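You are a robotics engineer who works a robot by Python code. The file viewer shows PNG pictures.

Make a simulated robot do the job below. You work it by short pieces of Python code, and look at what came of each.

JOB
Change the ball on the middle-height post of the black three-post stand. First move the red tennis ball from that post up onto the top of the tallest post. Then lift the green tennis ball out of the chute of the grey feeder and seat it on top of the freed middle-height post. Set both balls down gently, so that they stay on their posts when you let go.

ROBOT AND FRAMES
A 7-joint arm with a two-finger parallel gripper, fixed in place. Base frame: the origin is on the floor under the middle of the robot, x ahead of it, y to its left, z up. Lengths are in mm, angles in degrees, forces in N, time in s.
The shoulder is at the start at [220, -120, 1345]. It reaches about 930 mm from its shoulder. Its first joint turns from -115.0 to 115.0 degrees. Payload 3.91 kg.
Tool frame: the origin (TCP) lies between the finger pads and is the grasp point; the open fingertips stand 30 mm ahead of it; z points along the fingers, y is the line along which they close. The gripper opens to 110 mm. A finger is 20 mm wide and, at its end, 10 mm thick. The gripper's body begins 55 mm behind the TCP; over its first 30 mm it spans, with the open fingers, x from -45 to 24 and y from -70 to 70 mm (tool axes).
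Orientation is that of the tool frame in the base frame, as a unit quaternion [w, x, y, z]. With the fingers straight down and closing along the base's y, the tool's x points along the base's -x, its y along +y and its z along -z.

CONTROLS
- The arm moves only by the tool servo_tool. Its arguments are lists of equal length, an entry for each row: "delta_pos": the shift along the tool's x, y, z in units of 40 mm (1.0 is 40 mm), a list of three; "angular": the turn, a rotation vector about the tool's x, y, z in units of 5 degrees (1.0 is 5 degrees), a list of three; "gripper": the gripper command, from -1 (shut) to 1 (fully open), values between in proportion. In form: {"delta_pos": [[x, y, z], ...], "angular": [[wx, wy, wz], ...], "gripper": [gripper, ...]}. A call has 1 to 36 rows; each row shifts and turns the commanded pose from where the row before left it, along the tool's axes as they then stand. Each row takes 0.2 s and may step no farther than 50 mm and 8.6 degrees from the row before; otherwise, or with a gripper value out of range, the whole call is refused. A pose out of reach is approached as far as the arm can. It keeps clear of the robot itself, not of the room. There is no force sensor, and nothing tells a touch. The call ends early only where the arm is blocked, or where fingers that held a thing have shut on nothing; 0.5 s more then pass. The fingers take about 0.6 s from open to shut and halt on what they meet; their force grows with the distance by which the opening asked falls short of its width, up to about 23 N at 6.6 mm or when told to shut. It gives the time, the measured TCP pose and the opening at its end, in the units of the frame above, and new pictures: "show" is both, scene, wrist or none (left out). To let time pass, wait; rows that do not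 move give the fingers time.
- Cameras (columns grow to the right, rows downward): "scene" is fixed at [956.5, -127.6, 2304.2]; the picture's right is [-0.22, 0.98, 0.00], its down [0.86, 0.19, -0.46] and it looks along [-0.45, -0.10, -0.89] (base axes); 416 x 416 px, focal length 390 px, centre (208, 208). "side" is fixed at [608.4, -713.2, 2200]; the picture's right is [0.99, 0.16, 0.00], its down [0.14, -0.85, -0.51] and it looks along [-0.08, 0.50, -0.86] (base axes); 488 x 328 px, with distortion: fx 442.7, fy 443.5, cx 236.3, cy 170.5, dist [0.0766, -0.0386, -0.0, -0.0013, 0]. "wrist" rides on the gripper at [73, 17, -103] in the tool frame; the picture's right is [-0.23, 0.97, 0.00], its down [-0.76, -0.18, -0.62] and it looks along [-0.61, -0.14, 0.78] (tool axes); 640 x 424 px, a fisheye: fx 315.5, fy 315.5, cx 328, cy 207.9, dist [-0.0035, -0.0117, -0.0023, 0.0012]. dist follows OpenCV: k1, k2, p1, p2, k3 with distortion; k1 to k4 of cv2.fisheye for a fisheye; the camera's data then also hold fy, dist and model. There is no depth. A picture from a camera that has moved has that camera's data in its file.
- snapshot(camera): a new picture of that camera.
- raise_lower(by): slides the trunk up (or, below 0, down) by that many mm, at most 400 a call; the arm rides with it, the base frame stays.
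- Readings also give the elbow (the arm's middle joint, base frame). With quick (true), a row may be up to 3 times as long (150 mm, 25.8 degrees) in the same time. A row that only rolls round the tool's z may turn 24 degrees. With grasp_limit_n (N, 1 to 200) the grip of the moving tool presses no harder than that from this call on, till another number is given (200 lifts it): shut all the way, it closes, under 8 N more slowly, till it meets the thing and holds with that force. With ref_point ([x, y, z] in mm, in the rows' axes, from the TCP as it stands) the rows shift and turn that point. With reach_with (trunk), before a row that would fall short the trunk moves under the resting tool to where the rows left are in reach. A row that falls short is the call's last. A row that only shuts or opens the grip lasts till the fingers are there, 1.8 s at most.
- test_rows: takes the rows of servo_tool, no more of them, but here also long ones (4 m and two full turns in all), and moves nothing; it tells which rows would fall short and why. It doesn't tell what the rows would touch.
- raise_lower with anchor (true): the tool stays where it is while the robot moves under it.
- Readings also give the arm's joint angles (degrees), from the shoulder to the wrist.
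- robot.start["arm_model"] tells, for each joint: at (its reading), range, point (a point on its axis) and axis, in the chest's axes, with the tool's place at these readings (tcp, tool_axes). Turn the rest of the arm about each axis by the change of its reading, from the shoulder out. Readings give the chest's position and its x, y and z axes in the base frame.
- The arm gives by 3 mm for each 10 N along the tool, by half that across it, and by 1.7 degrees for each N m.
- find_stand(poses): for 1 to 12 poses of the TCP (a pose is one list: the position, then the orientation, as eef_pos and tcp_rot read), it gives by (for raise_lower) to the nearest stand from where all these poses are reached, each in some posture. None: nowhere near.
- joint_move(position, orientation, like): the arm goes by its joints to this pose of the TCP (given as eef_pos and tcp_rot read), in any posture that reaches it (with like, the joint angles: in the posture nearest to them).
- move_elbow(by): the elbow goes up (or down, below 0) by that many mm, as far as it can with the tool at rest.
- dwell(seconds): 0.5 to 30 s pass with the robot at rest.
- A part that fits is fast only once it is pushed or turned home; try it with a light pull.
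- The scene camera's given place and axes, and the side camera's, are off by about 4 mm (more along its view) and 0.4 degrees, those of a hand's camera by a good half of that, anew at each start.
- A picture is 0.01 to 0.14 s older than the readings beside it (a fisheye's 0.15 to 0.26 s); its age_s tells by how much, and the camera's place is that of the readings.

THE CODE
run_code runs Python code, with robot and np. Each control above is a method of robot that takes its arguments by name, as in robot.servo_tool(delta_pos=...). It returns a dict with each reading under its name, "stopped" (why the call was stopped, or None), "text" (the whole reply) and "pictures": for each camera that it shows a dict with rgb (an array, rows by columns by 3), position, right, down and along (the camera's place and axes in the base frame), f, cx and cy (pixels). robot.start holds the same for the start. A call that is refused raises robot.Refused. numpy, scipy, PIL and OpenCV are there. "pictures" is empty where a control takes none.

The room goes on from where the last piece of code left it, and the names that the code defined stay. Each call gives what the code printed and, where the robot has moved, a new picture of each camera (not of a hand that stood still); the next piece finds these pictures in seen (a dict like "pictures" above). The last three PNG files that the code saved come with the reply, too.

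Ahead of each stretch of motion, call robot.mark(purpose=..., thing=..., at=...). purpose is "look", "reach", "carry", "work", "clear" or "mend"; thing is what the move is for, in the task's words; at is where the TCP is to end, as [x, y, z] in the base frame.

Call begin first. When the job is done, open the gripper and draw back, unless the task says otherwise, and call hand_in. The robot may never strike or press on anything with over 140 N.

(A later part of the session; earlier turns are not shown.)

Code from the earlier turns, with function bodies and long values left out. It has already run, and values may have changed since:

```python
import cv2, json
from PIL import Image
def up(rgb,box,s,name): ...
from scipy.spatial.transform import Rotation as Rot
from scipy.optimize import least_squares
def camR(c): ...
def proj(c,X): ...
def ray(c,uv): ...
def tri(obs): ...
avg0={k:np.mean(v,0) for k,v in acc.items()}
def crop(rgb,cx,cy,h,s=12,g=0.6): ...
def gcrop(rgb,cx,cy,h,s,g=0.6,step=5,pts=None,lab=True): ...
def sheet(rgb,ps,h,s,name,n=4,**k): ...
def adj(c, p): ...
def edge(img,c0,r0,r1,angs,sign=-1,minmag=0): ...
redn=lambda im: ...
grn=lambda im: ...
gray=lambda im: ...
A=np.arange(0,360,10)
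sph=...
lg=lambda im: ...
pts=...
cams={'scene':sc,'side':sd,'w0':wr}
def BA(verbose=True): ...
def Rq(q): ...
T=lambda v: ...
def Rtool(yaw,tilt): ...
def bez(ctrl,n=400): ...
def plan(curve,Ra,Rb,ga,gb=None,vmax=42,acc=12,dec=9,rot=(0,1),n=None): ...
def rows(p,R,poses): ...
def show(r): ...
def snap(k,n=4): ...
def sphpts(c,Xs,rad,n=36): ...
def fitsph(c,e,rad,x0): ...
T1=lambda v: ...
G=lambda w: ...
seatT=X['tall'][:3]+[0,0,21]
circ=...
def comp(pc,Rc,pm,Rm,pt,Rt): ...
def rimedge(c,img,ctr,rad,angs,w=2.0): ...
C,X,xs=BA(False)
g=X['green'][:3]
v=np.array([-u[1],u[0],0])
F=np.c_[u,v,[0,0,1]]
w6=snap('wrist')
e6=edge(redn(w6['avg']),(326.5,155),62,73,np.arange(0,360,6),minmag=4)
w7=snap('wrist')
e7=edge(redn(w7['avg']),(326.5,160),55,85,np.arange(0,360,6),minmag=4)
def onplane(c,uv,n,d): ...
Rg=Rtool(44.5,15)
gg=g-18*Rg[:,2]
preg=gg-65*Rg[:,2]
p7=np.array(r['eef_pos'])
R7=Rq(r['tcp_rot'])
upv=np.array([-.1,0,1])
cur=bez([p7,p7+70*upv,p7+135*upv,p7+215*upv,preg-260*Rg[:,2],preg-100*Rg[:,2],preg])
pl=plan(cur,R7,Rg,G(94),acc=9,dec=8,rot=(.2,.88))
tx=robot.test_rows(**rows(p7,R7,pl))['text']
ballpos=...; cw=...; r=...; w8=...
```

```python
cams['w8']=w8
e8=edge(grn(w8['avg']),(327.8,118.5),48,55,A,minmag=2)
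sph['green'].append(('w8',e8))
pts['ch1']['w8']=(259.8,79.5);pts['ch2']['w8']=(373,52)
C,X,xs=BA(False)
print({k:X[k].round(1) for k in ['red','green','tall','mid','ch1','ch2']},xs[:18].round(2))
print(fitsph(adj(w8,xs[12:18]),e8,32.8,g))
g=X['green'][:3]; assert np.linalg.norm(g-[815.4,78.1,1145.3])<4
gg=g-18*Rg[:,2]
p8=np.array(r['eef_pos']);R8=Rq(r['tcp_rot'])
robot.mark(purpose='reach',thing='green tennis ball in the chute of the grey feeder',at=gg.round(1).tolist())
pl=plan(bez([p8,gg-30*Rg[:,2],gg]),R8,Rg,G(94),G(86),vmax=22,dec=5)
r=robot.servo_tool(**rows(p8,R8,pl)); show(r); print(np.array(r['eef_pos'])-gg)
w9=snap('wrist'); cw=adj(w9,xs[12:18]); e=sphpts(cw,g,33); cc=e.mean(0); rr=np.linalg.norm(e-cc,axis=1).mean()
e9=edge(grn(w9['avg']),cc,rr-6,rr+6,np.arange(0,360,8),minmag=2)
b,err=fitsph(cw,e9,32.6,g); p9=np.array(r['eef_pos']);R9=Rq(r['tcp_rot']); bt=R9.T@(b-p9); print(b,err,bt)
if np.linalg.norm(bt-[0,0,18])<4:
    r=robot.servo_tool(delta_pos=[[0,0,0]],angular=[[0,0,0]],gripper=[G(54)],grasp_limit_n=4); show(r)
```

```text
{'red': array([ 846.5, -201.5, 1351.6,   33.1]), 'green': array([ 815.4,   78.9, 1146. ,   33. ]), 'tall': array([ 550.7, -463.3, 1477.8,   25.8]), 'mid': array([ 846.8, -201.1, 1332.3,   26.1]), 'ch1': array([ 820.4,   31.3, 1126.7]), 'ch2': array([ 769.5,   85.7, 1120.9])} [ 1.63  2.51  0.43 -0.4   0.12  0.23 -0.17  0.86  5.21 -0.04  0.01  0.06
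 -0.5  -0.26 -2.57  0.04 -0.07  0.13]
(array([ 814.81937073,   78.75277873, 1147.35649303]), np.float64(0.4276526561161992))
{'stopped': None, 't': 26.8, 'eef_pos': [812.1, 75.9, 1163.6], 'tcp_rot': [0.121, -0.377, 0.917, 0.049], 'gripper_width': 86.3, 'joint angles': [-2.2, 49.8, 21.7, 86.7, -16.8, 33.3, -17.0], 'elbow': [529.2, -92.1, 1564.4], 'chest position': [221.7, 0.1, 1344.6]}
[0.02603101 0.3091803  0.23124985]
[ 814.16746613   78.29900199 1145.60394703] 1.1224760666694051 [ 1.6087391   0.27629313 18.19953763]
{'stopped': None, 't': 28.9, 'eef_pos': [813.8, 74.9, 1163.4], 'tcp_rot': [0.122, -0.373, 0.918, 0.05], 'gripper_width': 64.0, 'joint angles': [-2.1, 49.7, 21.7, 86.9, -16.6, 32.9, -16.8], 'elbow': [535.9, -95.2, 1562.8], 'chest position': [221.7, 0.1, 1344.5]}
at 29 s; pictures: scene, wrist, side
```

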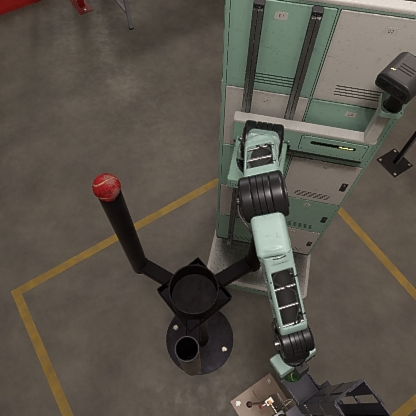

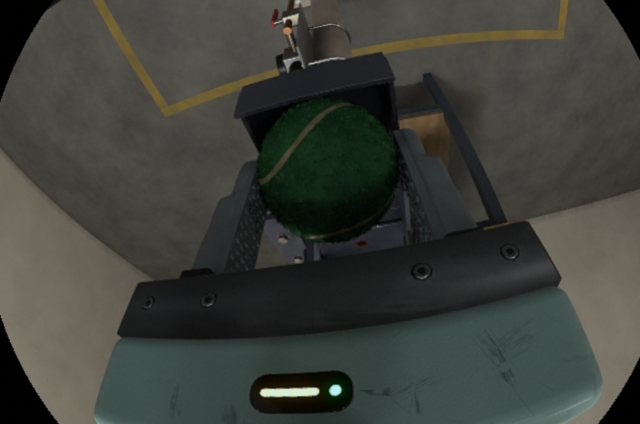

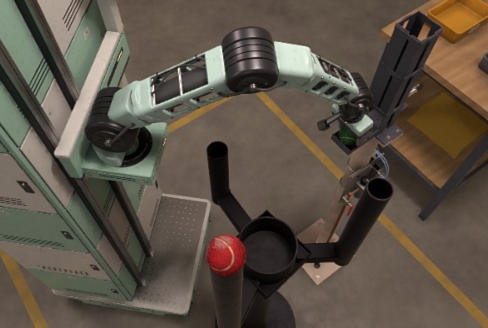

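```python
p10=np.array(r['eef_pos']);R10=Rq(r['tcp_rot'])
w10=snap('wrist'); cw=adj(w10,xs[12:18])
e10=edge(grn(w10['avg']),(328.5,170),64,77,np.arange(0,360,6),minmag=1.5)
b,err=fitsph(cw,e10,32.6,g); bt=R10.T@(b-p10); print(b,err,bt)
seatM=X['mid'][:3]+[0,0,19]
tgt=seatM-Rg@bt; above=tgt+[0,0,30]
cur=bez([p10,p10+[0,0,130],p10+[0,0,300],above+[0,40,110],above+[0,0,60],above])
pl=plan(cur,R10,Rg,G(54),vmax=38,acc=6,dec=7)
for q,Q,_ in pl:
    bb=q+Q@bt; dd=bb-X['mid'][:3]; print(q.round(0),(np.hypot(max(np.hypot(*dd[:2])-29,0),max(dd[2],0))-33).round(0))
Rm=(Rot.from_matrix([R10,Rg]).mean()).as_matrix()
rw=rows(p10,Rm,plan(cur,Rm,Rg,G(54),vmax=38,acc=6,dec=7))
tx=robot.test_rows(**rw)['text']; print(tx)
if tx.startswith('every row') and np.linalg.norm(bt-[0,0,18])<4.5:
    robot.mark(purpose='carry',thing='green tennis ball to the top of the middle-height post',at=tgt.round(1).tolist())
    r=robot.servo_tool(**rw,grasp_limit_n=5); show(r); print(np.array(r['eef_pos'])-above)
    w11=snap('wrist');cw=adj(w11,xs[12:18])
    Image.fromarray(gcrop(w11['avg'],328,150,110,5,pts=np.r_[proj(cw,circ(X['mid'],25.8)),e10],step=10)).save('a.png')
```

```text
[ 815.92163053   76.73209687 1145.24513163] 1.4972947066288456 [ 2.04646931 -0.18153755 18.25475686]
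[ 814.   75. 1167.] 218.0
[ 814.   75. 1176.] 218.0
[ 814.   75. 1190.] 217.0
[ 814.   74. 1210.] 217.0
[ 814.   72. 1235.] 215.0
[ 815.   68. 1266.] 211.0
[ 816.   60. 1301.] 202.0
[ 817.   47. 1335.] 189.0
[ 820.   29. 1366.] 172.0
[ 822.    7. 1395.] 154.0
[ 826.  -20. 1419.] 136.0
[ 829.  -51. 1439.] 119.0
[ 833.  -84. 1453.] 103.0
[ 837. -120. 1460.] 89.0
[ 841. -155. 1458.] 77.0
[ 843. -182. 1447.] 63.0
[ 844. -197. 1429.] 46.0
[ 845. -202. 1413.] 30.0
[ 845. -203. 1403.] 20.0
[ 845. -203. 1399.] 16.0
every row is in reach
{'stopped': None, 't': 33.9, 'eef_pos': [842.2, -202.1, 1397.9], 'tcp_rot': [0.123, -0.376, 0.917, 0.051], 'gripper_width': 57.4, 'joint angles': [27.1, 38.5, 28.9, 65.8, -6.2, 69.3, -48.2], 'elbow': [464.4, -222.3, 1621.9], 'chest position': [221.6, -0.5, 1344.5]}
[-2.5146933   0.77624621 -1.52161835]
at 34 s; pictures: scene, wrist, side, a.png
```

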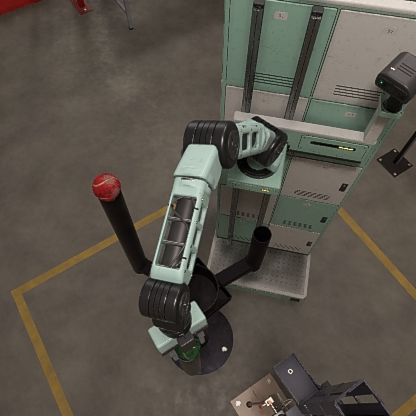

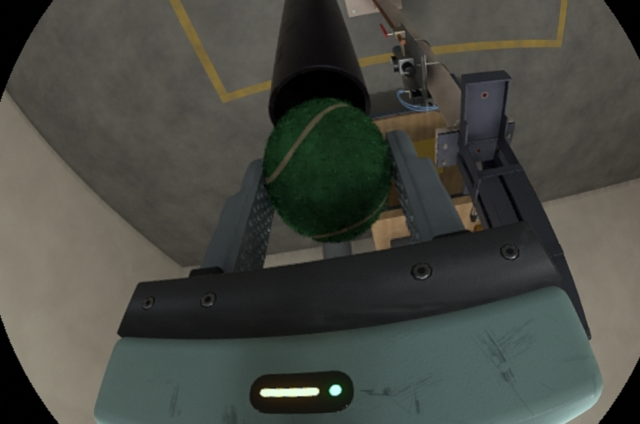

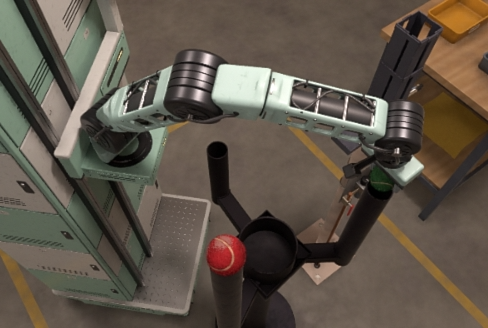

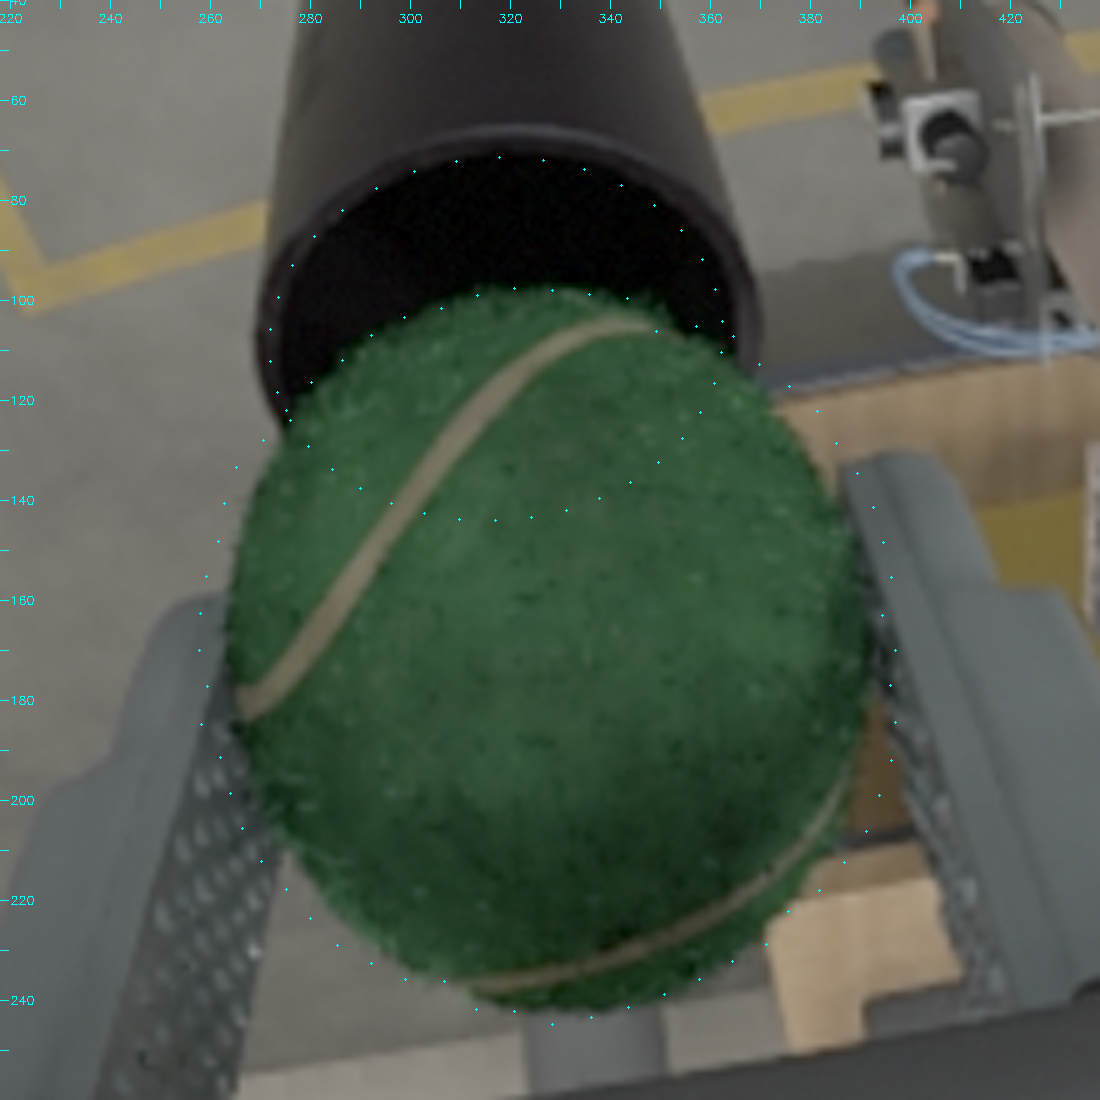

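```python
p11=np.array(r['eef_pos']);R11=Rq(r['tcp_rot'])
robot.mark(purpose='carry',thing='green tennis ball onto the top of the middle-height post',at=tgt.round(1).tolist())
t2=tgt+[-.5,.3,0]
pl=plan(bez([p11,t2+[0,0,15],t2]),R11,Rg,G(54),vmax=10,acc=6,dec=2.5)
r=robot.servo_tool(**rows(p11,R11,pl)); show(r); er=np.array(r['eef_pos'])-tgt; print(er)
w12=snap('wrist')
ims=[gcrop(w12['avg'],328,166,100,4,step=10)]
if np.linalg.norm(er)<3:
    robot.mark(purpose='clear',thing='green tennis ball',at=r['eef_pos'])
    ws=[57.5,61,61,64.5,68,78,94]
    r=robot.servo_tool(delta_pos=[[0,0,0]]*len(ws),angular=[[0,0,0]]*len(ws),gripper=[G(w) for w in ws]); show(r)
    w13=snap('wrist');cw=adj(w13,xs[12:18])
    e13=edge(grn(w13['avg']),(327,167),58,82,np.arange(0,360,6),minmag=1.5)
    b,err=fitsph(cw,e13,32.6,seatM); print(b,err,b-X['mid'][:3])
    ims.append(gcrop(w13['avg'],328,166,100,4,step=10))
Image.fromarray(np.hstack(ims)).save('a.png')
```

```text
{'stopped': None, 't': 35.4, 'eef_pos': [845.8, -203.3, 1370.0], 'tcp_rot': [0.122, -0.377, 0.917, 0.047], 'gripper_width': 57.4, 'joint angles': [27.0, 39.8, 28.3, 68.4, -6.9, 65.6, -48.5], 'elbow': [466.5, -230.6, 1617.7], 'chest position': [221.7, -0.5, 1344.5]}
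[ 1.0853067  -0.42375379  0.57838165]
{'stopped': None, 't': 37.7, 'eef_pos': [845.4, -203.3, 1370.2], 'tcp_rot': [0.123, -0.378, 0.916, 0.051], 'gripper_width': 93.6, 'joint angles': [27.3, 39.7, 28.5, 68.6, -6.6, 65.3, -48.7], 'elbow': [471.5, -228.0, 1614.9], 'chest position': [221.6, -0.5, 1344.5]}
[ 845.89197412 -201.18998144 1349.3426698 ] 1.5792234582547147 [-0.90993081 -0.11031093 17.08345779]
at 38 s; pictures: scene, wrist, side, a.png
```

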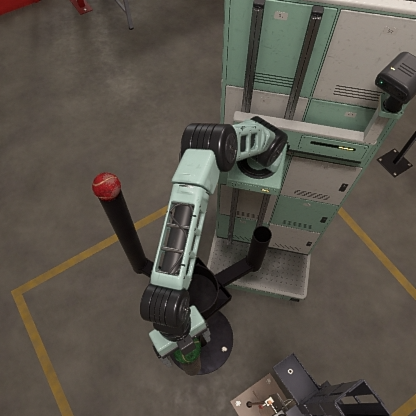

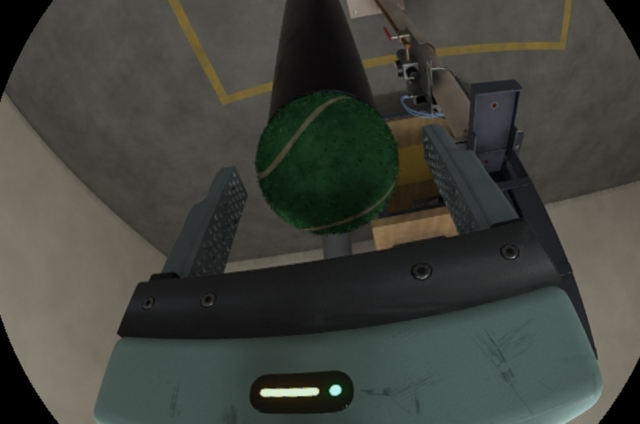

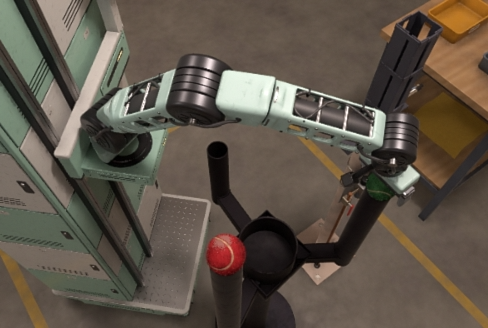

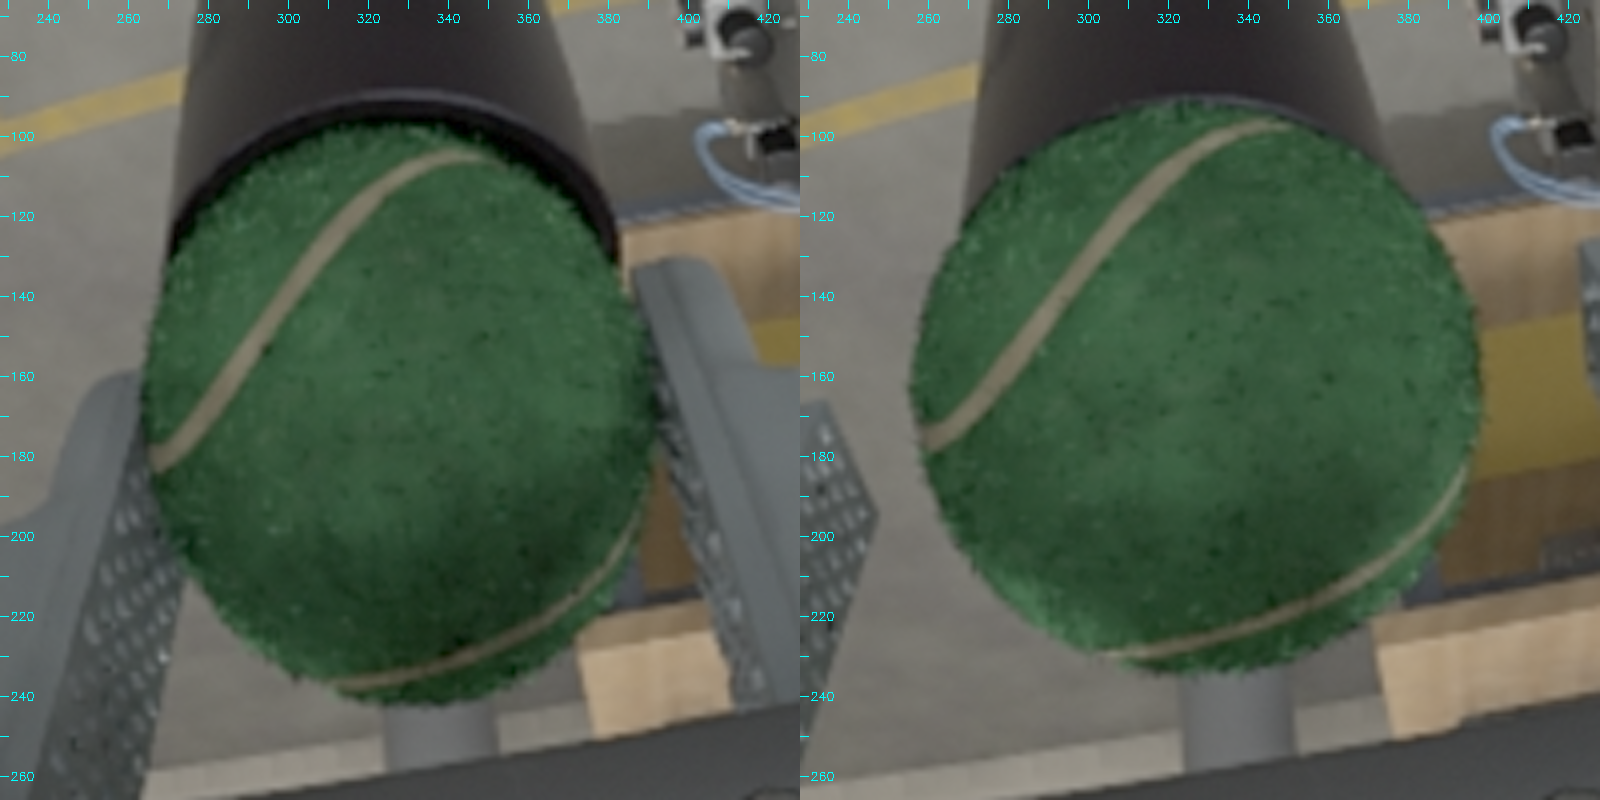

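```python
p13=np.array(r['eef_pos']);R13=Rq(r['tcp_rot'])
end=np.array([760.,-215,1520])
pl=plan(bez([p13,p13-60*Rg[:,2],p13-110*Rg[:,2],end]),R13,Rg,G(94),1,vmax=34,acc=8,dec=8,rot=(0,.4))
rw=rows(p13,R13,pl); tx=robot.test_rows(**rw)['text']; print(tx)
if tx.startswith('every row'):
    robot.mark(purpose='clear',thing='green tennis ball',at=end.tolist())
    r=robot.servo_tool(**rw); show(r)
    s14=snap('scene');d14=snap('side');w14=snap('wrist')
    ob=[(C['scene'],s14['avg']),(C['side'],d14['avg'])]
    b=ballpos(redn,seatT-[0,0,2],ob);print('red',b,b[0]-X['tall'][:3])
    b=ballpos(grn,seatM,ob);print('green',b,b[0]-X['mid'][:3])
    b=ballpos(redn,seatM,[(C['scene'],avg0['scene']),(C['side'],avg0['side'])]);print('red at start',b,b[0]-X['mid'][:3])
    Image.fromarray(cv2.resize(d14['avg'],None,fx=3,fy=3,interpolation=cv2.INTER_CUBIC).clip(0,255).astype(np.uint8)).save('a.png')
```

```text
every row is in reach
{'stopped': None, 't': 40.1, 'eef_pos': [759.3, -214.4, 1520.5], 'tcp_rot': [0.118, -0.373, 0.919, 0.048], 'gripper_width': 107.5, 'joint angles': [33.5, 24.1, 30.1, 68.3, -0.6, 81.1, -50.8], 'elbow': [385.5, -206.6, 1680.1], 'chest position': [221.4, -0.5, 1344.6]}
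red (array([ 550.55596595, -462.97353538, 1498.25109173]), np.float64(0.4738739757203203), [36, 36]) [-0.11839821  0.33147542 20.42783954]
green (array([ 846.74921198, -201.62593327, 1349.42659952]), np.float64(0.36659582809582153), [36, 36]) [-0.05269296 -0.54626276 17.16738751]
red at start (array([ 846.84496609, -201.09428961, 1352.18690629]), np.float64(0.951691215708579), [36, 36]) [ 4.30611569e-02 -1.46190991e-02  1.99276943e+01]
at 40 s; pictures: scene, wrist, side, a.png
```

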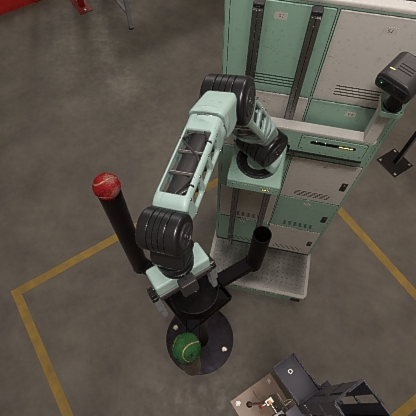

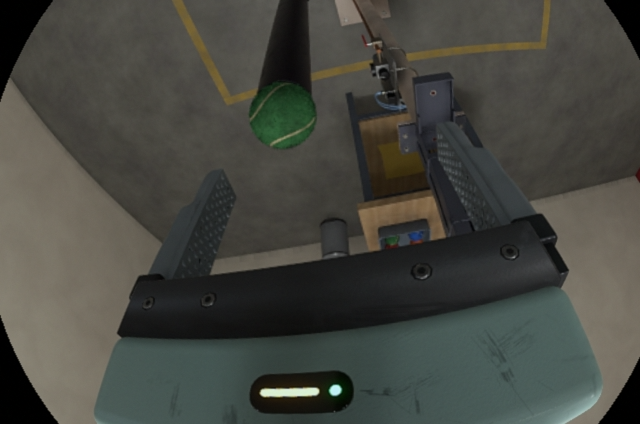

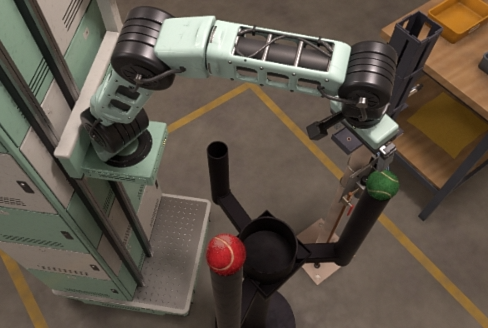

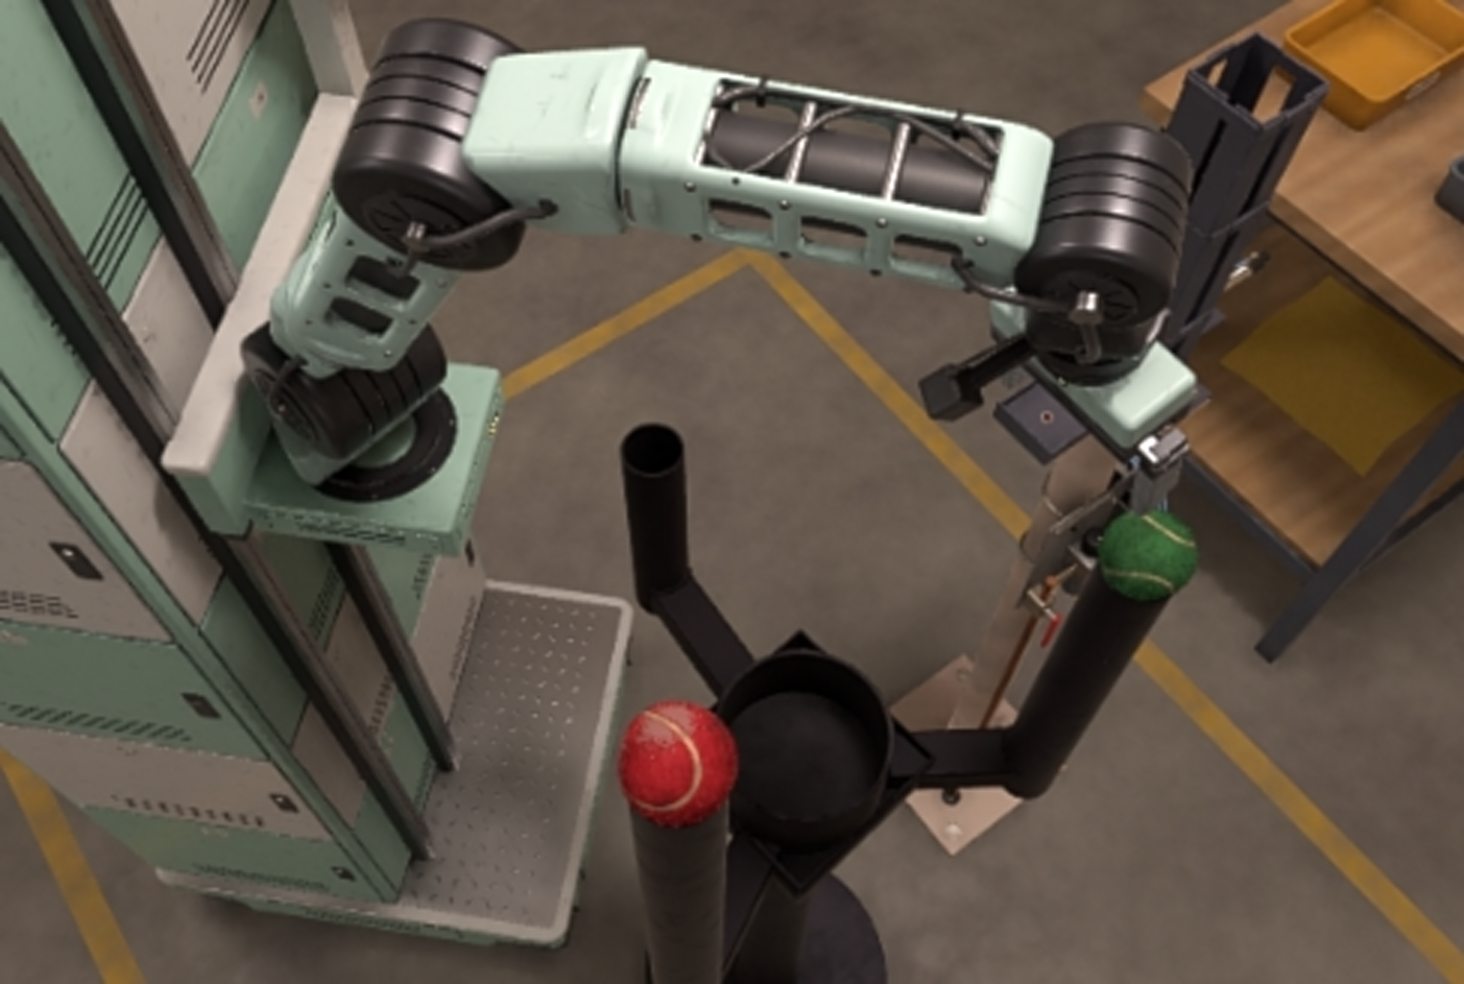

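Request:
hand_in()

```text
Handed in.
```

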